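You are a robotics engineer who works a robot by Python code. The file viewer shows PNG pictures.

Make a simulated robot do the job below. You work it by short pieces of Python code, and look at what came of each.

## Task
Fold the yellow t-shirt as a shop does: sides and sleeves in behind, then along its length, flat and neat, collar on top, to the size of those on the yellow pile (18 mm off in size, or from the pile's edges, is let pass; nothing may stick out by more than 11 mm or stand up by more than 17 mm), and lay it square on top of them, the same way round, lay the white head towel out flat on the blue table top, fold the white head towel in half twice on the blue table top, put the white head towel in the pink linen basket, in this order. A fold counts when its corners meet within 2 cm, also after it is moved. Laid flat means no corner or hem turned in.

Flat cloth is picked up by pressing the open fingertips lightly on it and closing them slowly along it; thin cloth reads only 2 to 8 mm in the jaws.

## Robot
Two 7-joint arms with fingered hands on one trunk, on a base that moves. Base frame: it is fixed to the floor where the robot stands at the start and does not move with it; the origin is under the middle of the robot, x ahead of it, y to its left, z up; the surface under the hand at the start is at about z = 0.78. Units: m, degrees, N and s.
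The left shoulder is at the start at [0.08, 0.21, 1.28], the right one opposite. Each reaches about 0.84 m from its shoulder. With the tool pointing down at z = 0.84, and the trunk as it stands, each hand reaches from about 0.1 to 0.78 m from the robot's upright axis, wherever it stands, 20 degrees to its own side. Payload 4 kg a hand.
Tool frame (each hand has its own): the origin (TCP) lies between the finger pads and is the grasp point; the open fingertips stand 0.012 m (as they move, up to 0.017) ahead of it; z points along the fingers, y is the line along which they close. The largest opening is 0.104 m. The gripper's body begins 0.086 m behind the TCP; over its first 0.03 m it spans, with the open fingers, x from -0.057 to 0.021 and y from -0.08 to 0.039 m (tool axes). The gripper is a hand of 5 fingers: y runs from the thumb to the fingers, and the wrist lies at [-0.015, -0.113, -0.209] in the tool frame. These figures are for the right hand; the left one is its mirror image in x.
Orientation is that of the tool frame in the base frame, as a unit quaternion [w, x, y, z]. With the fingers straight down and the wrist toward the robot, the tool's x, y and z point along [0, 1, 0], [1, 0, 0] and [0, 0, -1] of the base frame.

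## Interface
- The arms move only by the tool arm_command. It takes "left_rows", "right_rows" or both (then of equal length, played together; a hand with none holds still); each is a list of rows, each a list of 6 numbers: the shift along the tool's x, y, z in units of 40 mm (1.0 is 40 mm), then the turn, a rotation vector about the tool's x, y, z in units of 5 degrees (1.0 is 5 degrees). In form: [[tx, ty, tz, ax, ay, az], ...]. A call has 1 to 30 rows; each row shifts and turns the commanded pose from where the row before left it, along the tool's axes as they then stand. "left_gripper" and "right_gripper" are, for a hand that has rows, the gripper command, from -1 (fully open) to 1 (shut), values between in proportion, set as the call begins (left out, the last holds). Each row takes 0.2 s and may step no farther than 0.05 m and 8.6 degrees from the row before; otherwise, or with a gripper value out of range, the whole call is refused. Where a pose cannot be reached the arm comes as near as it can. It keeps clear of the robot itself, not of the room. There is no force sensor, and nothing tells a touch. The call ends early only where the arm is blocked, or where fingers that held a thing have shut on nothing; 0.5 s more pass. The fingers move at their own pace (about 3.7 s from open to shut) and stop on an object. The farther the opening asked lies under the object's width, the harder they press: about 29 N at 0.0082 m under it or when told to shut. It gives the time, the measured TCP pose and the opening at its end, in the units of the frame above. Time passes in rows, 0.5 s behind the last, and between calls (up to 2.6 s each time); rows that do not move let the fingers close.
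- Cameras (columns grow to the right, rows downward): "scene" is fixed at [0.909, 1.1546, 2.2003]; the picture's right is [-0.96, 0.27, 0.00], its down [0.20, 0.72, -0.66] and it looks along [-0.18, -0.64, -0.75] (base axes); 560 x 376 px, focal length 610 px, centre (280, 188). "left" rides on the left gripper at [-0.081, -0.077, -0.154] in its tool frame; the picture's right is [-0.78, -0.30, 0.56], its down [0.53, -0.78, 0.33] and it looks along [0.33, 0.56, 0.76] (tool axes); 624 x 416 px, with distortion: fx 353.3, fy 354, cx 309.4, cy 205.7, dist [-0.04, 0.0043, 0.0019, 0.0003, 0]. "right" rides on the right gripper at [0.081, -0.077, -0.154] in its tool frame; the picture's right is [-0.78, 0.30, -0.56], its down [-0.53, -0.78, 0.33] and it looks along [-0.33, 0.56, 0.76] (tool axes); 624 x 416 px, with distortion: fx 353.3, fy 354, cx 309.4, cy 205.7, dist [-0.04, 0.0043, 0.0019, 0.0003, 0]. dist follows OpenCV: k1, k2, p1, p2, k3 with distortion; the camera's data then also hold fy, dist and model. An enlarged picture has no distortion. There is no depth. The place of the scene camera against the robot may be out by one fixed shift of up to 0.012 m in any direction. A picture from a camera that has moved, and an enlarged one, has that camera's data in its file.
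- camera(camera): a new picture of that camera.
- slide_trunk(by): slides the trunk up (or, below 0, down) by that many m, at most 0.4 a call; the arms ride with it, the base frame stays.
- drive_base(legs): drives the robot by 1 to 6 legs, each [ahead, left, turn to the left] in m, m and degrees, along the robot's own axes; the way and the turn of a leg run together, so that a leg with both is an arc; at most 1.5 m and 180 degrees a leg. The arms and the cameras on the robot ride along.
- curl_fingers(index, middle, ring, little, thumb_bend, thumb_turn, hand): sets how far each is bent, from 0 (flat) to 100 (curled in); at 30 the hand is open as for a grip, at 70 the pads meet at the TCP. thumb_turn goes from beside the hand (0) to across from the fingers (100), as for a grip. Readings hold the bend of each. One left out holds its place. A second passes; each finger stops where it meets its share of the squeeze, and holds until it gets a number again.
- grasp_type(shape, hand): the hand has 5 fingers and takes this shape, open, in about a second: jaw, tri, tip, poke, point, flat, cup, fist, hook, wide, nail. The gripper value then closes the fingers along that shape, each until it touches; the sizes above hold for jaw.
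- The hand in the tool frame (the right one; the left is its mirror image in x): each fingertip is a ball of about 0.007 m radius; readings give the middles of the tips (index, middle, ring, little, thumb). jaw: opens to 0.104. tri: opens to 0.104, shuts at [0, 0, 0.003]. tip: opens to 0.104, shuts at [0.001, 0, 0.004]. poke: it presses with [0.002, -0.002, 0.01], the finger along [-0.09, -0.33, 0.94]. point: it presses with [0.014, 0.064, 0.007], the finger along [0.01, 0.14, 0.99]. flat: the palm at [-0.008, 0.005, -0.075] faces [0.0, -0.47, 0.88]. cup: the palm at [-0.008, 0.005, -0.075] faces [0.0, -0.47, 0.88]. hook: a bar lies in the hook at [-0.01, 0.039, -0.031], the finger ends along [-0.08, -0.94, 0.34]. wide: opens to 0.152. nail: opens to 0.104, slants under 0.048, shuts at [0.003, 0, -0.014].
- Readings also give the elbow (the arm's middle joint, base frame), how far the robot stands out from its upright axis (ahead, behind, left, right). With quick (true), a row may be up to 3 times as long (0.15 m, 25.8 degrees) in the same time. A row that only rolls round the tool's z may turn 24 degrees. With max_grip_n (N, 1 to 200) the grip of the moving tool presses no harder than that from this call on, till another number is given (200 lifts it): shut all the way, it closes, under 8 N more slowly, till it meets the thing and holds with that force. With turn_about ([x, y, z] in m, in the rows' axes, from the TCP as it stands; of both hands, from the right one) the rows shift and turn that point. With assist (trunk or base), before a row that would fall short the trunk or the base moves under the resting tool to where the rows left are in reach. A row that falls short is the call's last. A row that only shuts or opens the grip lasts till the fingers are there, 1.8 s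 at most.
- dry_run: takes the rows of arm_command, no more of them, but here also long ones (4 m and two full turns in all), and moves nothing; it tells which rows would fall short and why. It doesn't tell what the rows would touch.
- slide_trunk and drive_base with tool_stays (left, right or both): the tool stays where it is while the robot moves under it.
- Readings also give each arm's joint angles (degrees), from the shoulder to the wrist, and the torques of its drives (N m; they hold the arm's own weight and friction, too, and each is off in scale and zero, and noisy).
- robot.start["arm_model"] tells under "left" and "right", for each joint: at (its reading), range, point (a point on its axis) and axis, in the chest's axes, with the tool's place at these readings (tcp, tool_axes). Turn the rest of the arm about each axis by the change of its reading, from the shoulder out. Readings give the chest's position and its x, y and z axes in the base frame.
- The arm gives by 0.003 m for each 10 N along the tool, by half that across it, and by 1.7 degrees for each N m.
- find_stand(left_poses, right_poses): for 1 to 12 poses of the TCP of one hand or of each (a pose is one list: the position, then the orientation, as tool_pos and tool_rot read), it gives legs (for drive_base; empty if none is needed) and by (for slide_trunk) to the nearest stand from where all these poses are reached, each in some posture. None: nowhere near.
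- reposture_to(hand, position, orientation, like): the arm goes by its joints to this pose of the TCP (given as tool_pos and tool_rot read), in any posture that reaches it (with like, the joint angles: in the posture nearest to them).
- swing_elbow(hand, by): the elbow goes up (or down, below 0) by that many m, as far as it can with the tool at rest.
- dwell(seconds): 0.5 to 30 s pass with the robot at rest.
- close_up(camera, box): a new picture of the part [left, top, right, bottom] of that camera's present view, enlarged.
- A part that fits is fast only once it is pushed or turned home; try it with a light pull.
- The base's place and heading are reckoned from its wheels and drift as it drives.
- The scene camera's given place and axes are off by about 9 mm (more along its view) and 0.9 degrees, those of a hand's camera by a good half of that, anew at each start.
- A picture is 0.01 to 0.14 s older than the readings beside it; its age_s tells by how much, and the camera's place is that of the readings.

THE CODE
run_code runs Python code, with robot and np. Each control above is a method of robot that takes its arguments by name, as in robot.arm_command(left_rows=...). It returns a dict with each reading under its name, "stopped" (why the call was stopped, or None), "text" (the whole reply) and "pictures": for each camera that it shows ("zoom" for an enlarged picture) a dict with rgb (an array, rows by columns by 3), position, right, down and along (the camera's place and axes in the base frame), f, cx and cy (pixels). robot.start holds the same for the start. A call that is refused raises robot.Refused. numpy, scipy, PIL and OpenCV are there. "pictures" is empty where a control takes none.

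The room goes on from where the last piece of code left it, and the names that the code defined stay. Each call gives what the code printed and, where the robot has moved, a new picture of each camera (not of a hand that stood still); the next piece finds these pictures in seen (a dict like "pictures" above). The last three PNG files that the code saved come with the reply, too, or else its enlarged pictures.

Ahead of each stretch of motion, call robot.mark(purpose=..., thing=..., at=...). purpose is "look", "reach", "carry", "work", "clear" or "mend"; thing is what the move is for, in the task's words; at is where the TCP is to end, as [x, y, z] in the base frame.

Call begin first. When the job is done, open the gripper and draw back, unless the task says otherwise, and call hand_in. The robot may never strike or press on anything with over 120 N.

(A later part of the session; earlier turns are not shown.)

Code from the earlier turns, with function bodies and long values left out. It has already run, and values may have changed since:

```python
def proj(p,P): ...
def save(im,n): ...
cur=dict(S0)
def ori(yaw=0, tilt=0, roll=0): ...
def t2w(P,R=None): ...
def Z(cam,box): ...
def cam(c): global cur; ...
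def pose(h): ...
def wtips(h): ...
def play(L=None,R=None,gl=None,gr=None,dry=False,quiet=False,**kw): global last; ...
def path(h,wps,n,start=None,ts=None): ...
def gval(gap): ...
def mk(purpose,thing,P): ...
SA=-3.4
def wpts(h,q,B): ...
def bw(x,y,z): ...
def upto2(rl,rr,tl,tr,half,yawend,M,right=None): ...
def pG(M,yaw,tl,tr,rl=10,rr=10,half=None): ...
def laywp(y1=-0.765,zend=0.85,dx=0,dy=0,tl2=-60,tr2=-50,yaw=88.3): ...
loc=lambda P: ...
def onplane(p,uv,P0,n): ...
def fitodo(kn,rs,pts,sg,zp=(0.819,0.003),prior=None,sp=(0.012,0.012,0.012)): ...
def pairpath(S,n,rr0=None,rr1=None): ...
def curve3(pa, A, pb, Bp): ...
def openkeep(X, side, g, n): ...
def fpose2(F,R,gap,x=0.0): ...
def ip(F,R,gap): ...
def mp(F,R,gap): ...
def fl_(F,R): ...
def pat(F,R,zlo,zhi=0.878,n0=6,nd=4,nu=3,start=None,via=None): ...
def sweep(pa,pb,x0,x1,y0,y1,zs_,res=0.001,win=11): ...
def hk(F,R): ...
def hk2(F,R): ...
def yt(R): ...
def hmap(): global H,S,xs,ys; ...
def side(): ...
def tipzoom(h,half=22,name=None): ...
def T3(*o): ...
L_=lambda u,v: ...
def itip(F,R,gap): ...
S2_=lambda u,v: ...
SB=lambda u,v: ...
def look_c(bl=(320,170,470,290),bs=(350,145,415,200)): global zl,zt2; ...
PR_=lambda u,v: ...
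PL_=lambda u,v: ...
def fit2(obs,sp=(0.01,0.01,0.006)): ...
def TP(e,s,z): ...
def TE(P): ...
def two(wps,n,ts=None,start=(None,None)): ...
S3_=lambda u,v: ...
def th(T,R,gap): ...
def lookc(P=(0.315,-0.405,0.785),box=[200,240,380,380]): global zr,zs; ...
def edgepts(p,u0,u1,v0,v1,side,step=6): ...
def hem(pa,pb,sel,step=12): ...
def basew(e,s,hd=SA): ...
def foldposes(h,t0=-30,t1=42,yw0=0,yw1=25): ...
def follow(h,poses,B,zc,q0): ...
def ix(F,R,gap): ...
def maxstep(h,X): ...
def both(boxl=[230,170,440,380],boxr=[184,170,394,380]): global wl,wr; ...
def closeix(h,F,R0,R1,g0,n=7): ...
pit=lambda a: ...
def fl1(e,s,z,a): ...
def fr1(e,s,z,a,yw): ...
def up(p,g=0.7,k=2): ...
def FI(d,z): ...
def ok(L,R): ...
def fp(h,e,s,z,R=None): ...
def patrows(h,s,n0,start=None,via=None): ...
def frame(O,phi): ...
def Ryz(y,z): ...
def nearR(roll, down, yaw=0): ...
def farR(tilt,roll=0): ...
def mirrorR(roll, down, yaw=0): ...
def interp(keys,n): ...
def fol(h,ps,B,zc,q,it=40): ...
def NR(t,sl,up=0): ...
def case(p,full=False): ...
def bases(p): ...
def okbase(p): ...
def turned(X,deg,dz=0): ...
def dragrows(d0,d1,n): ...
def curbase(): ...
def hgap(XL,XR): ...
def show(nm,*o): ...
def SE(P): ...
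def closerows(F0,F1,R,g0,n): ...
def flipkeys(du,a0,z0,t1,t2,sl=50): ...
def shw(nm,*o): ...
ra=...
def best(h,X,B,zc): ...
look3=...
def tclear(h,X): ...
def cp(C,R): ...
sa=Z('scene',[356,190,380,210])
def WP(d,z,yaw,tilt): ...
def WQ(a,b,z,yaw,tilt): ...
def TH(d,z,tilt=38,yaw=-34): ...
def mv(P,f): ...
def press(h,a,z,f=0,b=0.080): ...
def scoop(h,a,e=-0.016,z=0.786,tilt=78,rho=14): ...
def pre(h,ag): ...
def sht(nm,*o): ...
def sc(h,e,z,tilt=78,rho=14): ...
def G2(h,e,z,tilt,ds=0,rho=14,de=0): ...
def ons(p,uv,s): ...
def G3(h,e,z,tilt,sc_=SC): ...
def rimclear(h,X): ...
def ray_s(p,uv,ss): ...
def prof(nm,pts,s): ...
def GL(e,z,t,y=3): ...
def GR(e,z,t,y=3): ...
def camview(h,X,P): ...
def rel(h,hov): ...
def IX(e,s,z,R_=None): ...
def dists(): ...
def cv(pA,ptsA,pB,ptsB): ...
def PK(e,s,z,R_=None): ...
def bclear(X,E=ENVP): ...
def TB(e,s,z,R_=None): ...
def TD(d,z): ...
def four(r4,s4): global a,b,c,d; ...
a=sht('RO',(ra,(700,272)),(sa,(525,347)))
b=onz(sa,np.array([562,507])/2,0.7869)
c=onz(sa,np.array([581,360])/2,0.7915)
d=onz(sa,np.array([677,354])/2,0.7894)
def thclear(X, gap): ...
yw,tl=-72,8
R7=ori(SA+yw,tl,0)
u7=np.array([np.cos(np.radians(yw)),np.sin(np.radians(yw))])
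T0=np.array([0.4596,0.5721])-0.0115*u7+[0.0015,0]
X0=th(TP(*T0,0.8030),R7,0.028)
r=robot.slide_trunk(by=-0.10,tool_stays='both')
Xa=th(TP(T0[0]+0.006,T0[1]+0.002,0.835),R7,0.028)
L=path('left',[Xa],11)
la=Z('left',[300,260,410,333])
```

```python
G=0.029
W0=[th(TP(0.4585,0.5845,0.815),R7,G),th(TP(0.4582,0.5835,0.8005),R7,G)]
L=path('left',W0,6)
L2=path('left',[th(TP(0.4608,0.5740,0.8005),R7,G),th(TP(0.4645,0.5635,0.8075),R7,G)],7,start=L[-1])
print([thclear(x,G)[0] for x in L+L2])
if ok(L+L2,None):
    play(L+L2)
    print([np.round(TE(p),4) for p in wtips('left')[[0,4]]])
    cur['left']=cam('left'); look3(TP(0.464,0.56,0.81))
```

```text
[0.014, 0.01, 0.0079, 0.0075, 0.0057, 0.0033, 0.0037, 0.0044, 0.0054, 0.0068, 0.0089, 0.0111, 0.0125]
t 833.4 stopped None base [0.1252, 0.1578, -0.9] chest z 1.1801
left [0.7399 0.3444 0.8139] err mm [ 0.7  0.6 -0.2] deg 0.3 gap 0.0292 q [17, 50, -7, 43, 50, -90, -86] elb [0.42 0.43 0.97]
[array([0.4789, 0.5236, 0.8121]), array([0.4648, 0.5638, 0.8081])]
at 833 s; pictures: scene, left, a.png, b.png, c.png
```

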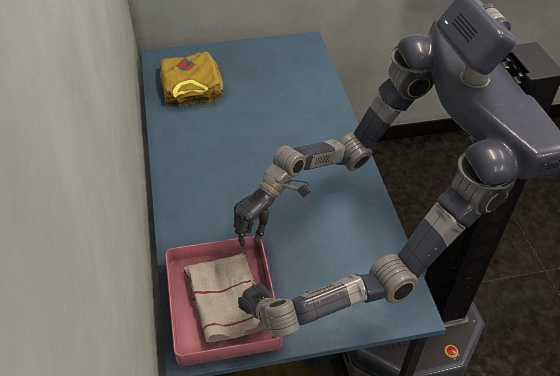

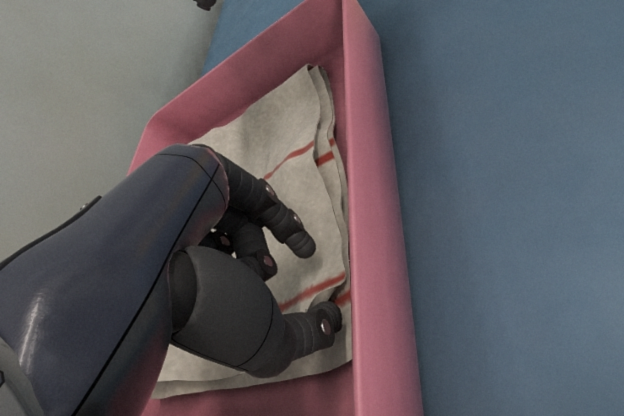

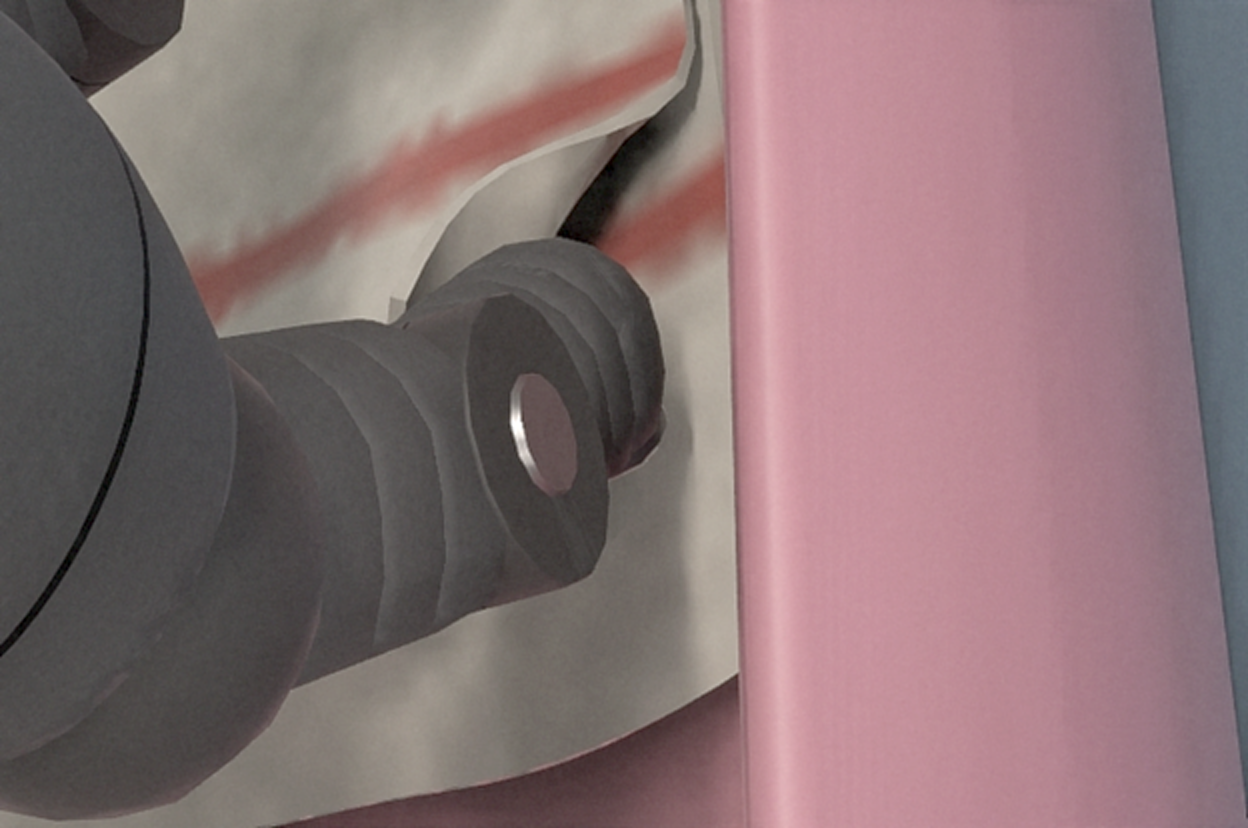

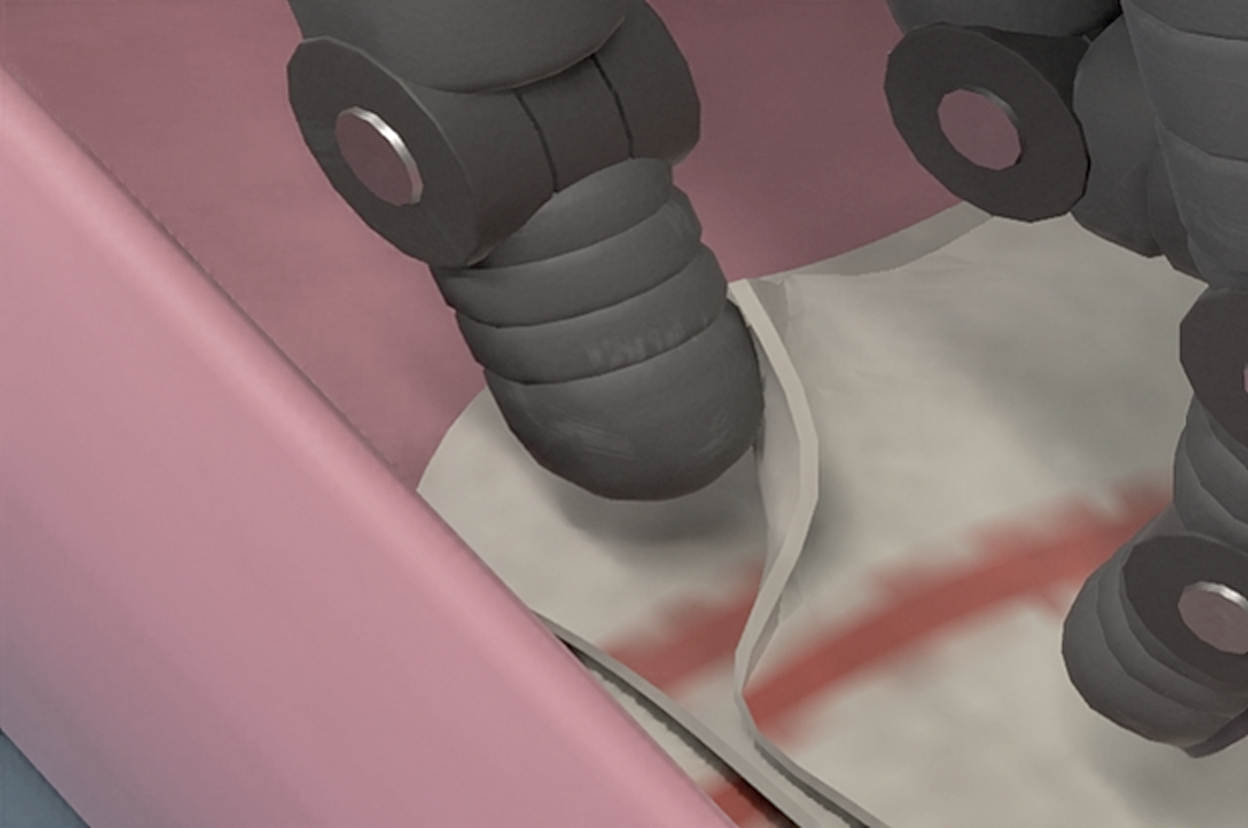

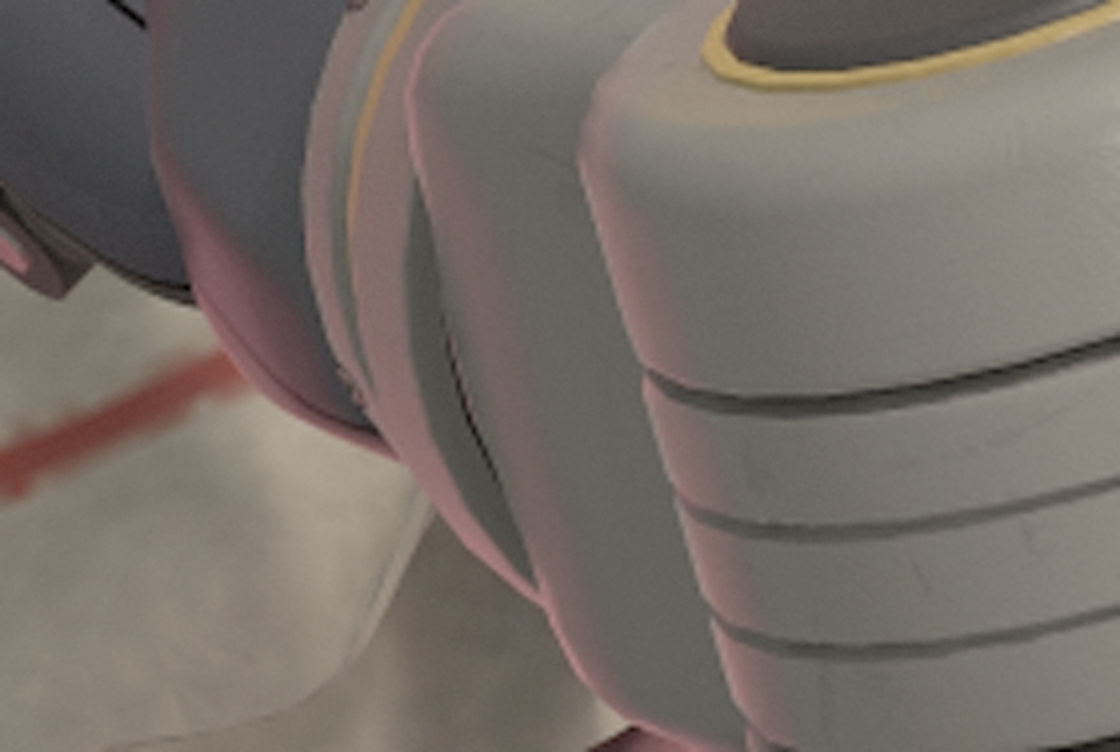

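```python
print('selv'); cv(ra,[(745,285),(790,370),(812,440),(810,500),(770,590),(742,685)],la,[(400,325),(420,265),(445,220),(480,180),(520,158),(580,138),(640,118),(680,80),(688,30)])
print('hem'); cv(sa,[(428,500),(400,560),(360,640),(320,685),(250,720)],ra,[(745,282),(790,275),(850,275),(900,268),(950,235),(990,215)])
```

```text
selv
(745, 285) [0.4724 0.5624 0.817 ] 0.7
(790, 370) [0.474  0.5583 0.8123] 0.0
(812, 440) [0.4727 0.5534 0.8103] 0.1
(810, 500) [0.4705 0.55   0.8082] 0.0
(770, 590) [0.4661 0.547  0.804 ] 0.1
(742, 685) [0.4622 0.5436 0.7993] 0.1
hem
(428, 500) [0.4771 0.5684 0.8112] 0.1
(400, 560) [0.48   0.5715 0.8076] 0.0
(360, 640) [0.4842 0.5755 0.8029] 0.0
(320, 685) [0.4879 0.5775 0.8001] 0.1
(250, 720) [0.494  0.5781 0.7975] 0.0
at 833 s; pictures: none, as the robot has not moved
```

```python
R8=ori(SA-37,9,0); T1=TP(0.4675,0.5645,0.8048)
L=path('left',[th(T1,R8,G)],7)
Xc=th(T1,R8,0.0)
print([thclear(x,G)[0] for x in L],thclear(Xc,0))
if ok(L,None):
    play(L)
    cur['left']=cam('left'); print([np.round(TE(p),4) for p in wtips('left')[[0,4]]]); look3(TP(0.474,0.56,0.81))
```

```text
[0.0114, 0.0097, 0.0077, 0.0059, 0.0045, 0.0036, 0.0031] (-0.0012, 2)
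t 835.2 stopped None base [0.1252, 0.1578, -0.9] chest z 1.1801
left [0.7534 0.3524 0.8114] err mm [ 0.2  0.7 -0.4] deg 0.3 gap 0.0292 q [16, 35, -4, 67, 39, -72, -54] elb [0.36 0.41 0.92]
[array([0.502 , 0.54  , 0.8102]), array([0.4675, 0.5646, 0.8051])]
at 835 s; pictures: scene, left, a.png, b.png, c.png
```

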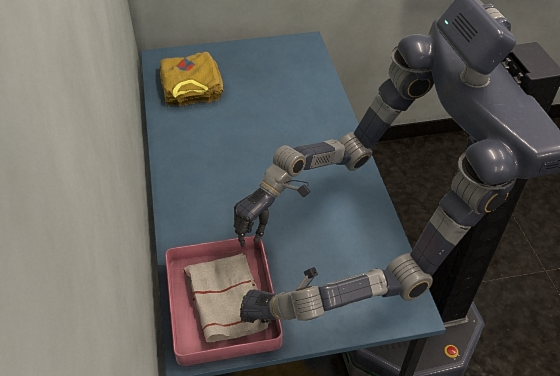

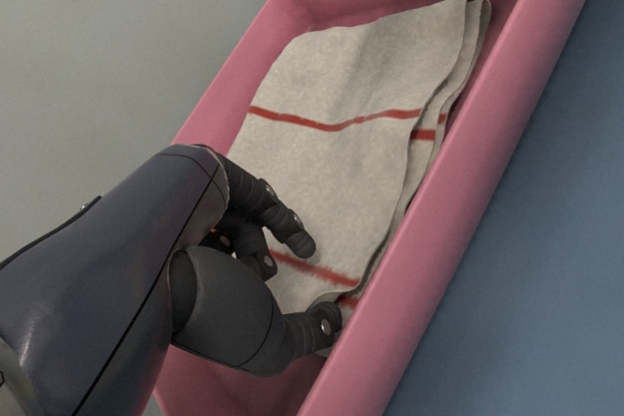

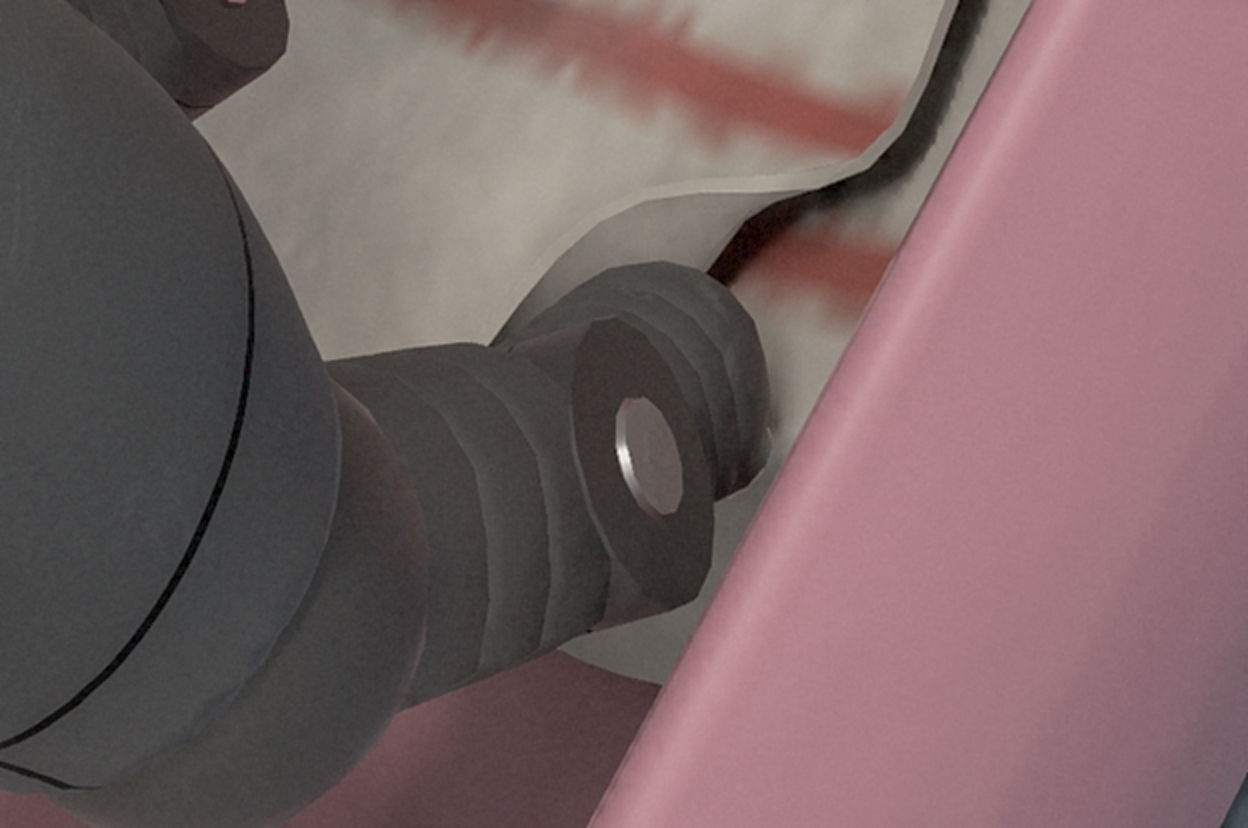

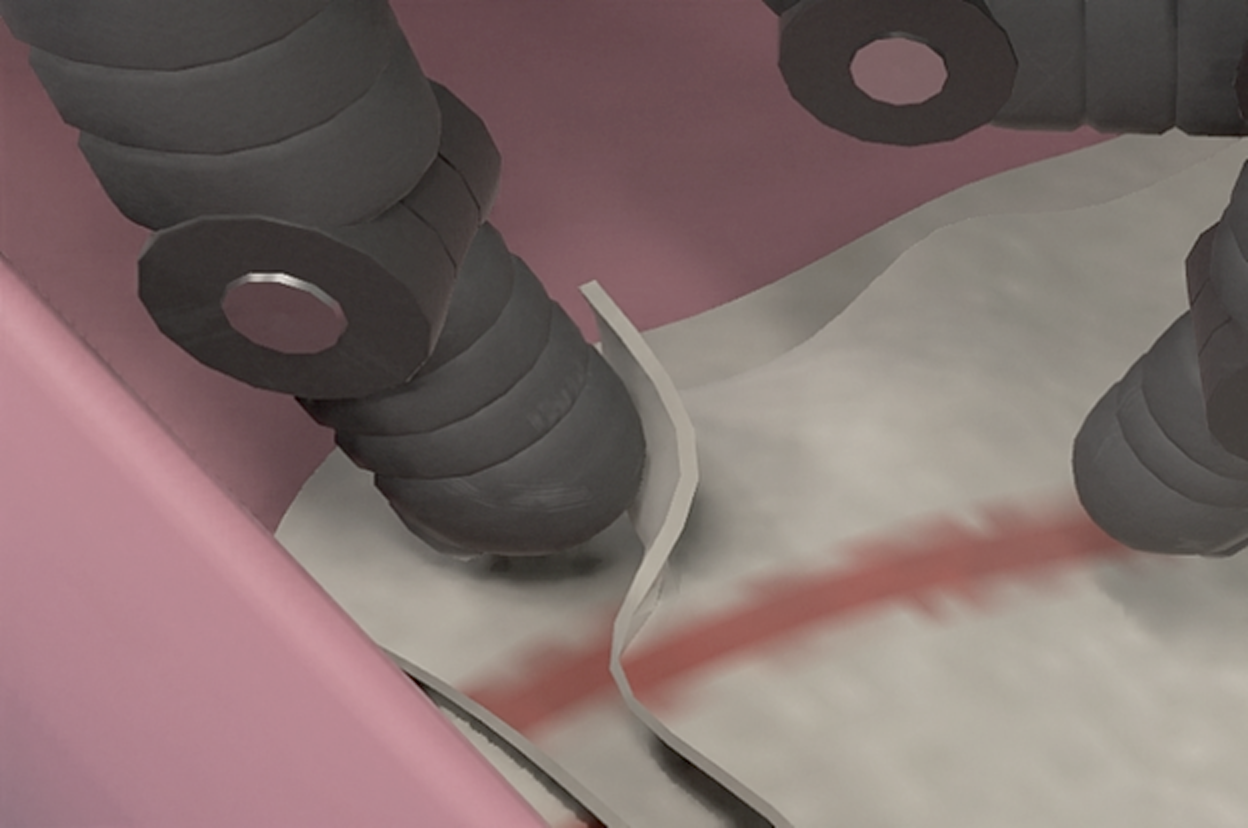

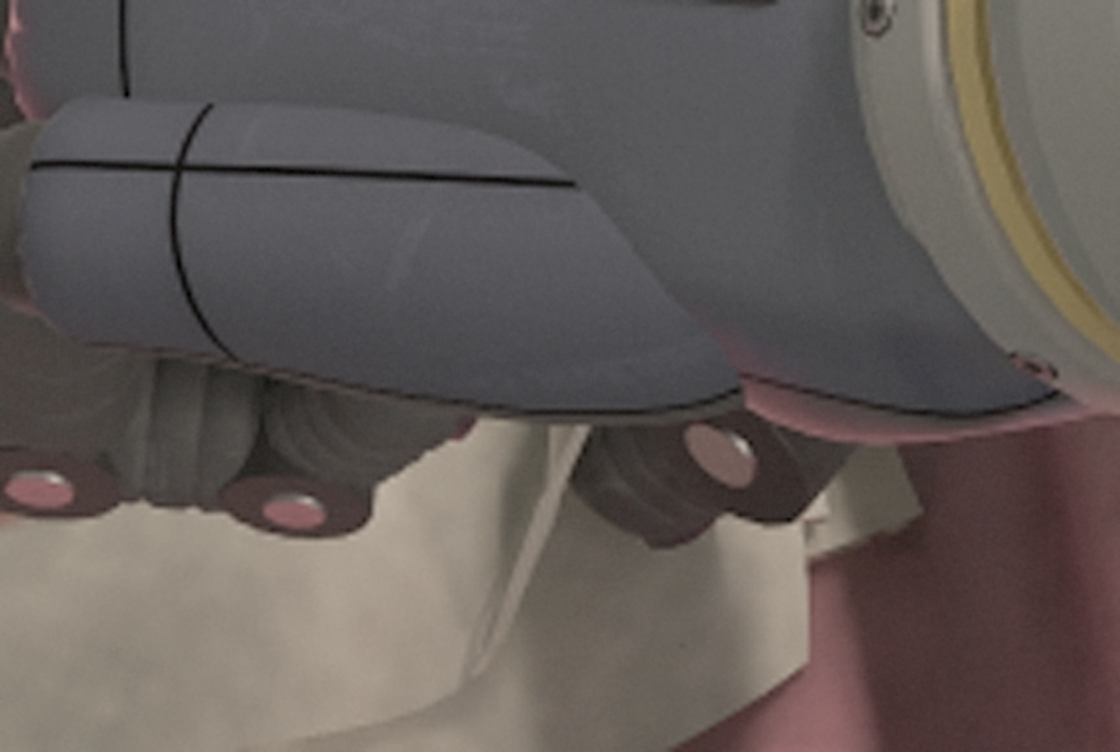

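```python
R9=ori(SA-38,7,0); u=np.array([np.cos(np.radians(-38)),np.sin(np.radians(-38))])
T2=TP(0.4675+0.003*u[0],0.5645+0.003*u[1],0.8055)
Xc=th(T2,R9,0.0); print(thclear(Xc,0))
L=path('left',[Xc],9)+[Xc]*3
play(L,gl=1)
cur['left']=cam('left'); print([np.round(TE(p),4) for p in wtips('left')[[0,4]]]); look3(TP(0.474,0.56,0.81))
```

```text
(0.002, 2)
t 838.1 stopped None base [0.1252, 0.1578, -0.9] chest z 1.1801
left [0.7453 0.3594 0.81  ] err mm [0.7 0.6 0.1] deg 0.3 gap 0.0 q [16, 35, -4, 67, 38, -75, -54] elb [0.36 0.41 0.92]
[array([0.48  , 0.554 , 0.8056]), array([0.4708, 0.5632, 0.8043])]
at 838 s; pictures: scene, left, a.png, b.png, c.png
```

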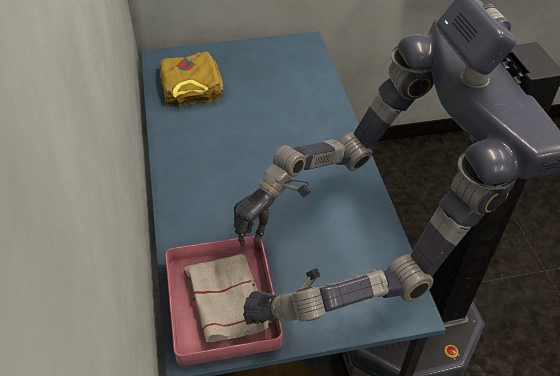

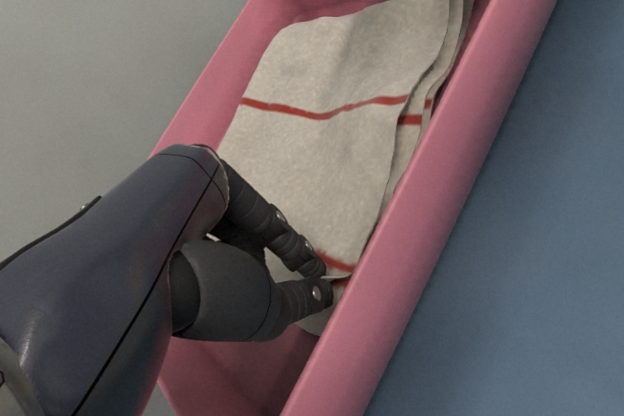

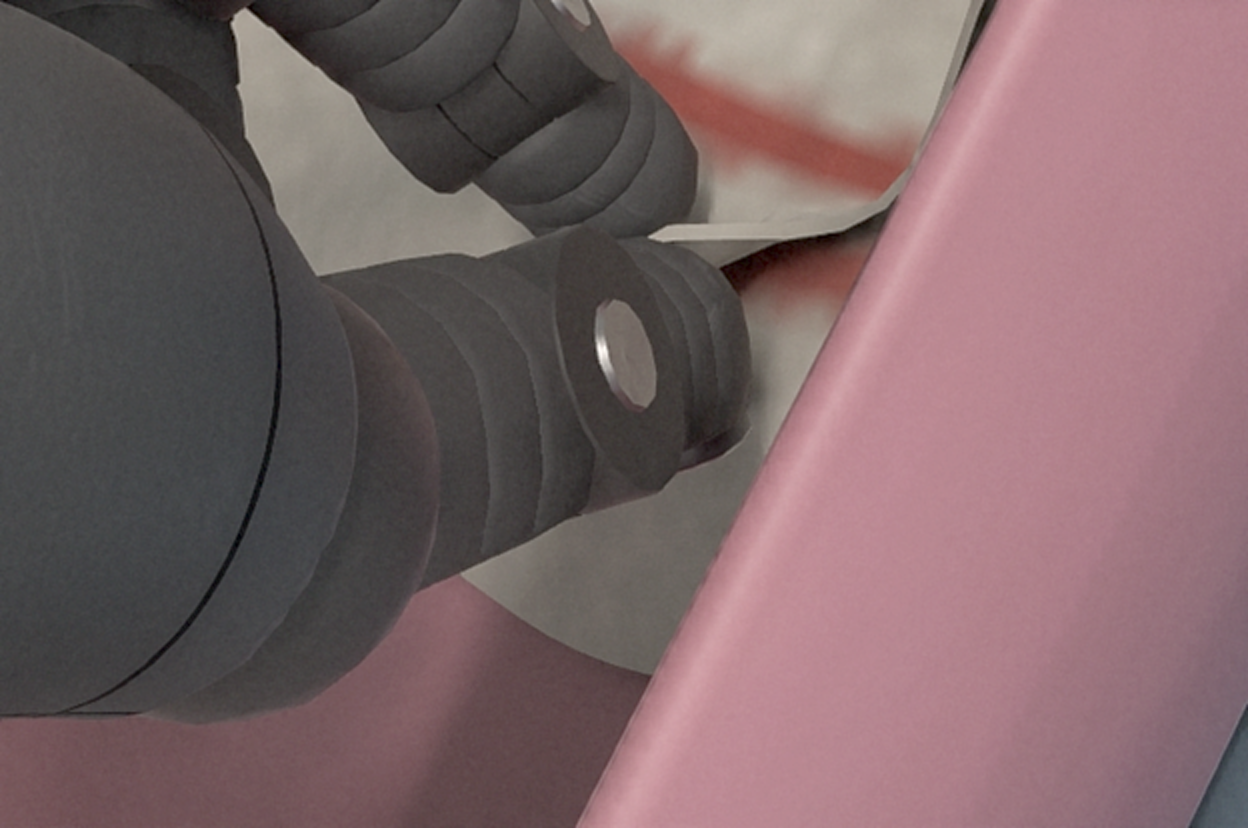

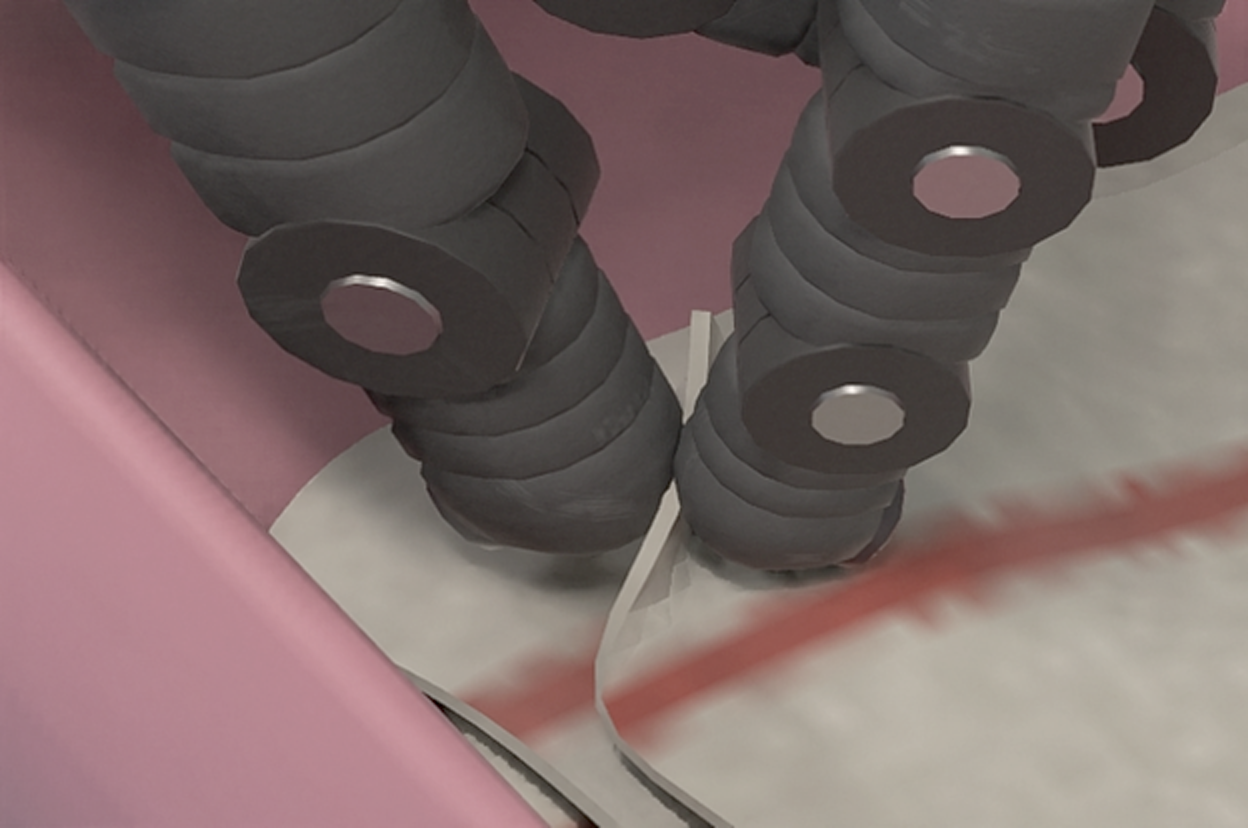

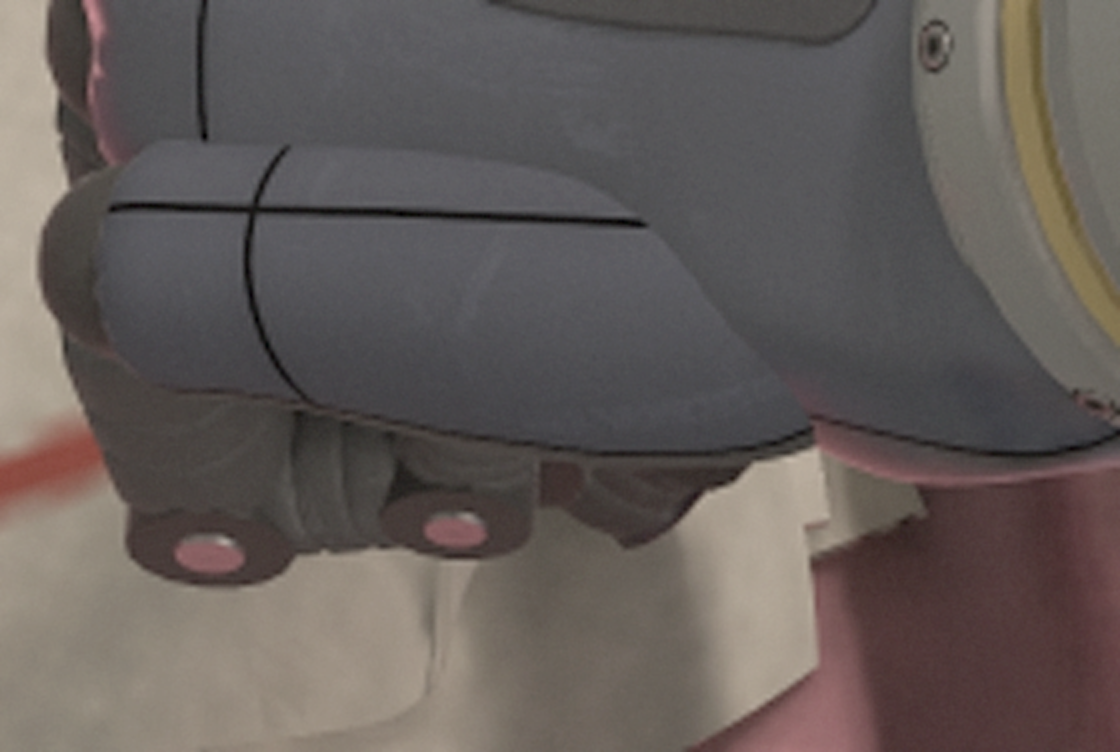

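```python
s0=Z('scene',[180,290,285,360])
def CP(e,s,z,tl,yw): return cp(TP(e,s,z),ori(SA+yw,tl,0))
L=path('left',[CP(0.477,0.556,0.825,14,-39),CP(0.474,0.556,0.843,24,-41),CP(0.468,0.558,0.850,28,-42)],9)
print([thclear(x,0)[0] for x in L])
if ok(L,None):
    mk('mend','top corner of the white head towel',L[-1][0])
    play(L)
    s1=Z('scene',[180,290,285,360]); save(up(s0,0.65),'a.png'); save(up(s1,0.65),'b.png')
    r1=Z('right',[0,90,330,310]); save(up(r1,0.65),'c.png')
```

```text
[0.0045, 0.0083, 0.012, 0.0121, 0.0125, 0.013, 0.0136, 0.0134, 0.0132]
t 840.2 stopped None base [0.1252, 0.1578, -0.9] chest z 1.1801
left [0.7377 0.3626 0.8539] err mm [ 0.2  1.2 -0.4] deg 0.3 gap 0.0 q [20, 29, 3, 72, 59, -75, -70] elb [0.33 0.41 0.91]
at 840 s; pictures: scene, left, a.png, b.png, c.png
```

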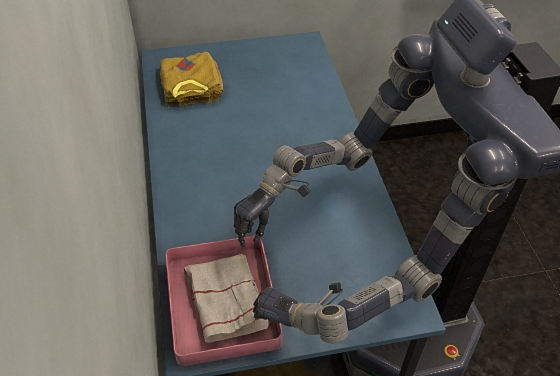

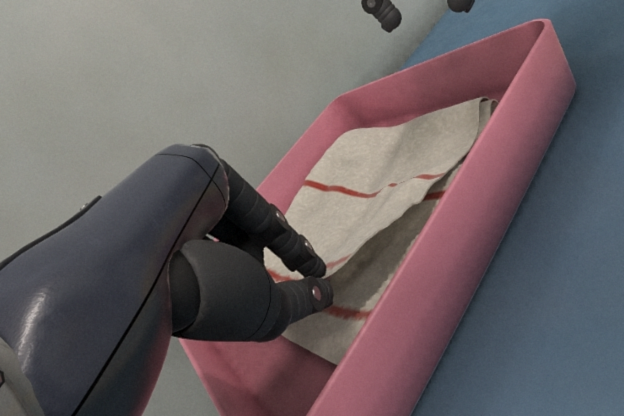

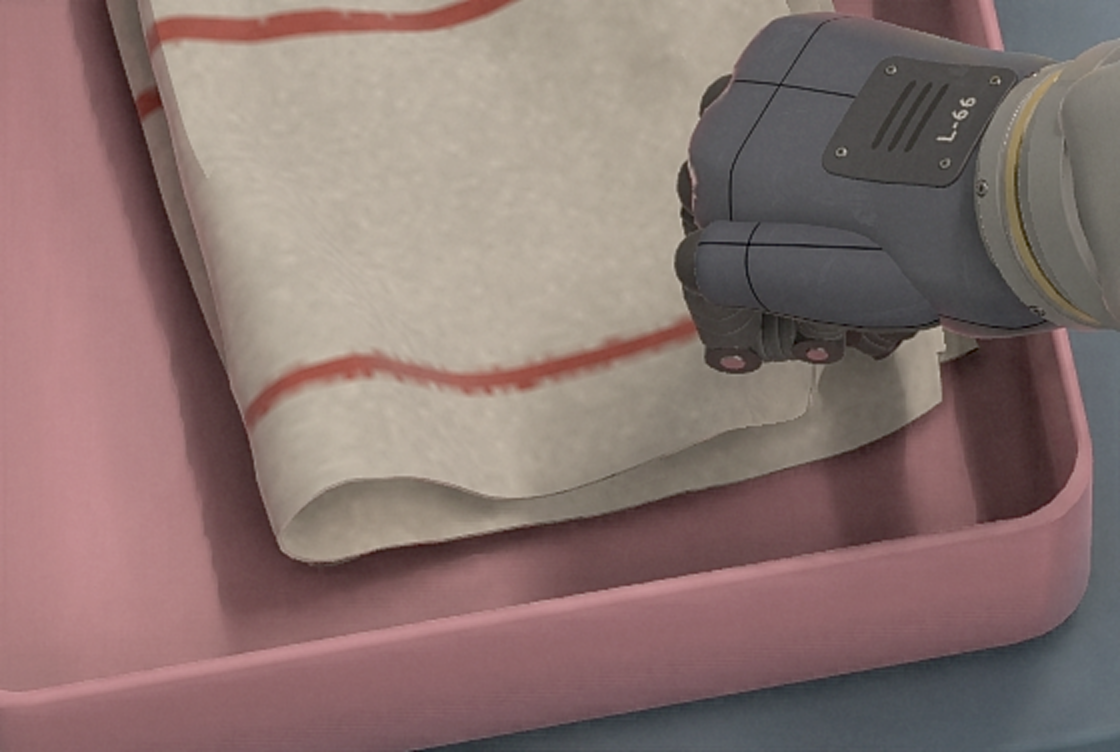

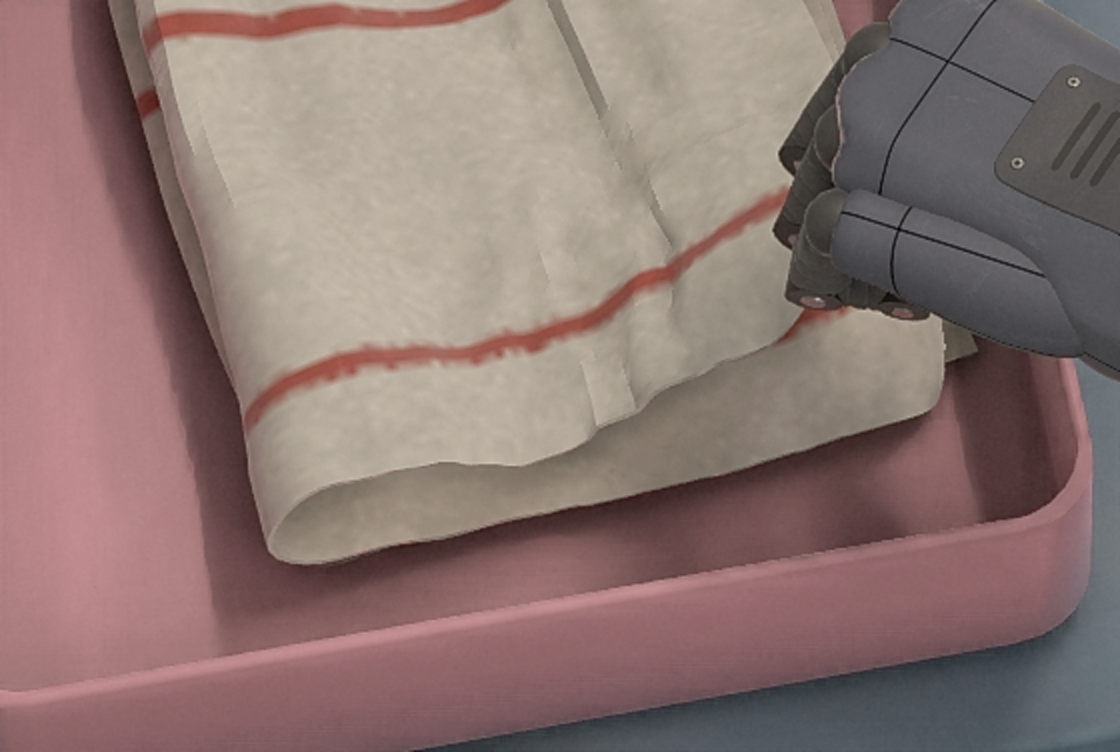

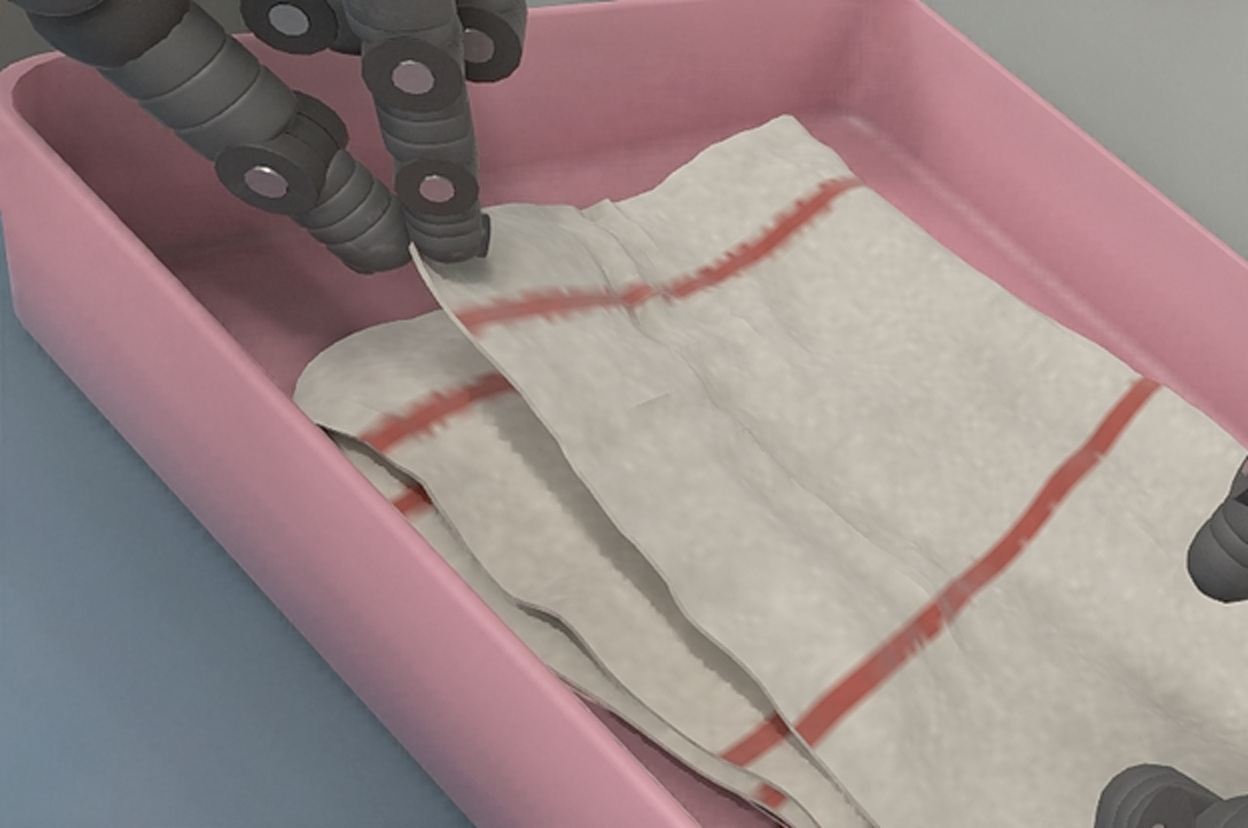

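```python
L=path('left',[CP(0.4635,0.559,0.840,18,-52),CP(0.4615,0.5590,0.820,8,-61)],8)
print([thclear(x,0)[0] for x in L])
if ok(L,None):
    play(L)
    s2=Z('scene',[180,290,285,360]); save(up(s2,0.65),'a.png')
    l1=Z('left',[280,40,560,416]); save(up(l1,0.65),'b.png')
    r1=Z('right',[0,90,330,310]); save(up(r1,0.65),'c.png')
```

```text
[0.0128, 0.0118, 0.0103, 0.0085, 0.0063, 0.0048, 0.0045, 0.0049]
t 842.3 stopped None base [0.1252, 0.1578, -0.9] chest z 1.1801
left [0.7325 0.3616 0.824 ] err mm [ 0.1  0.5 -0.4] deg 0.4 gap 0.0 q [20, 44, -7, 56, 48, -88, -75] elb [0.39 0.43 0.95]
at 842 s; pictures: scene, left, a.png, b.png, c.png
```

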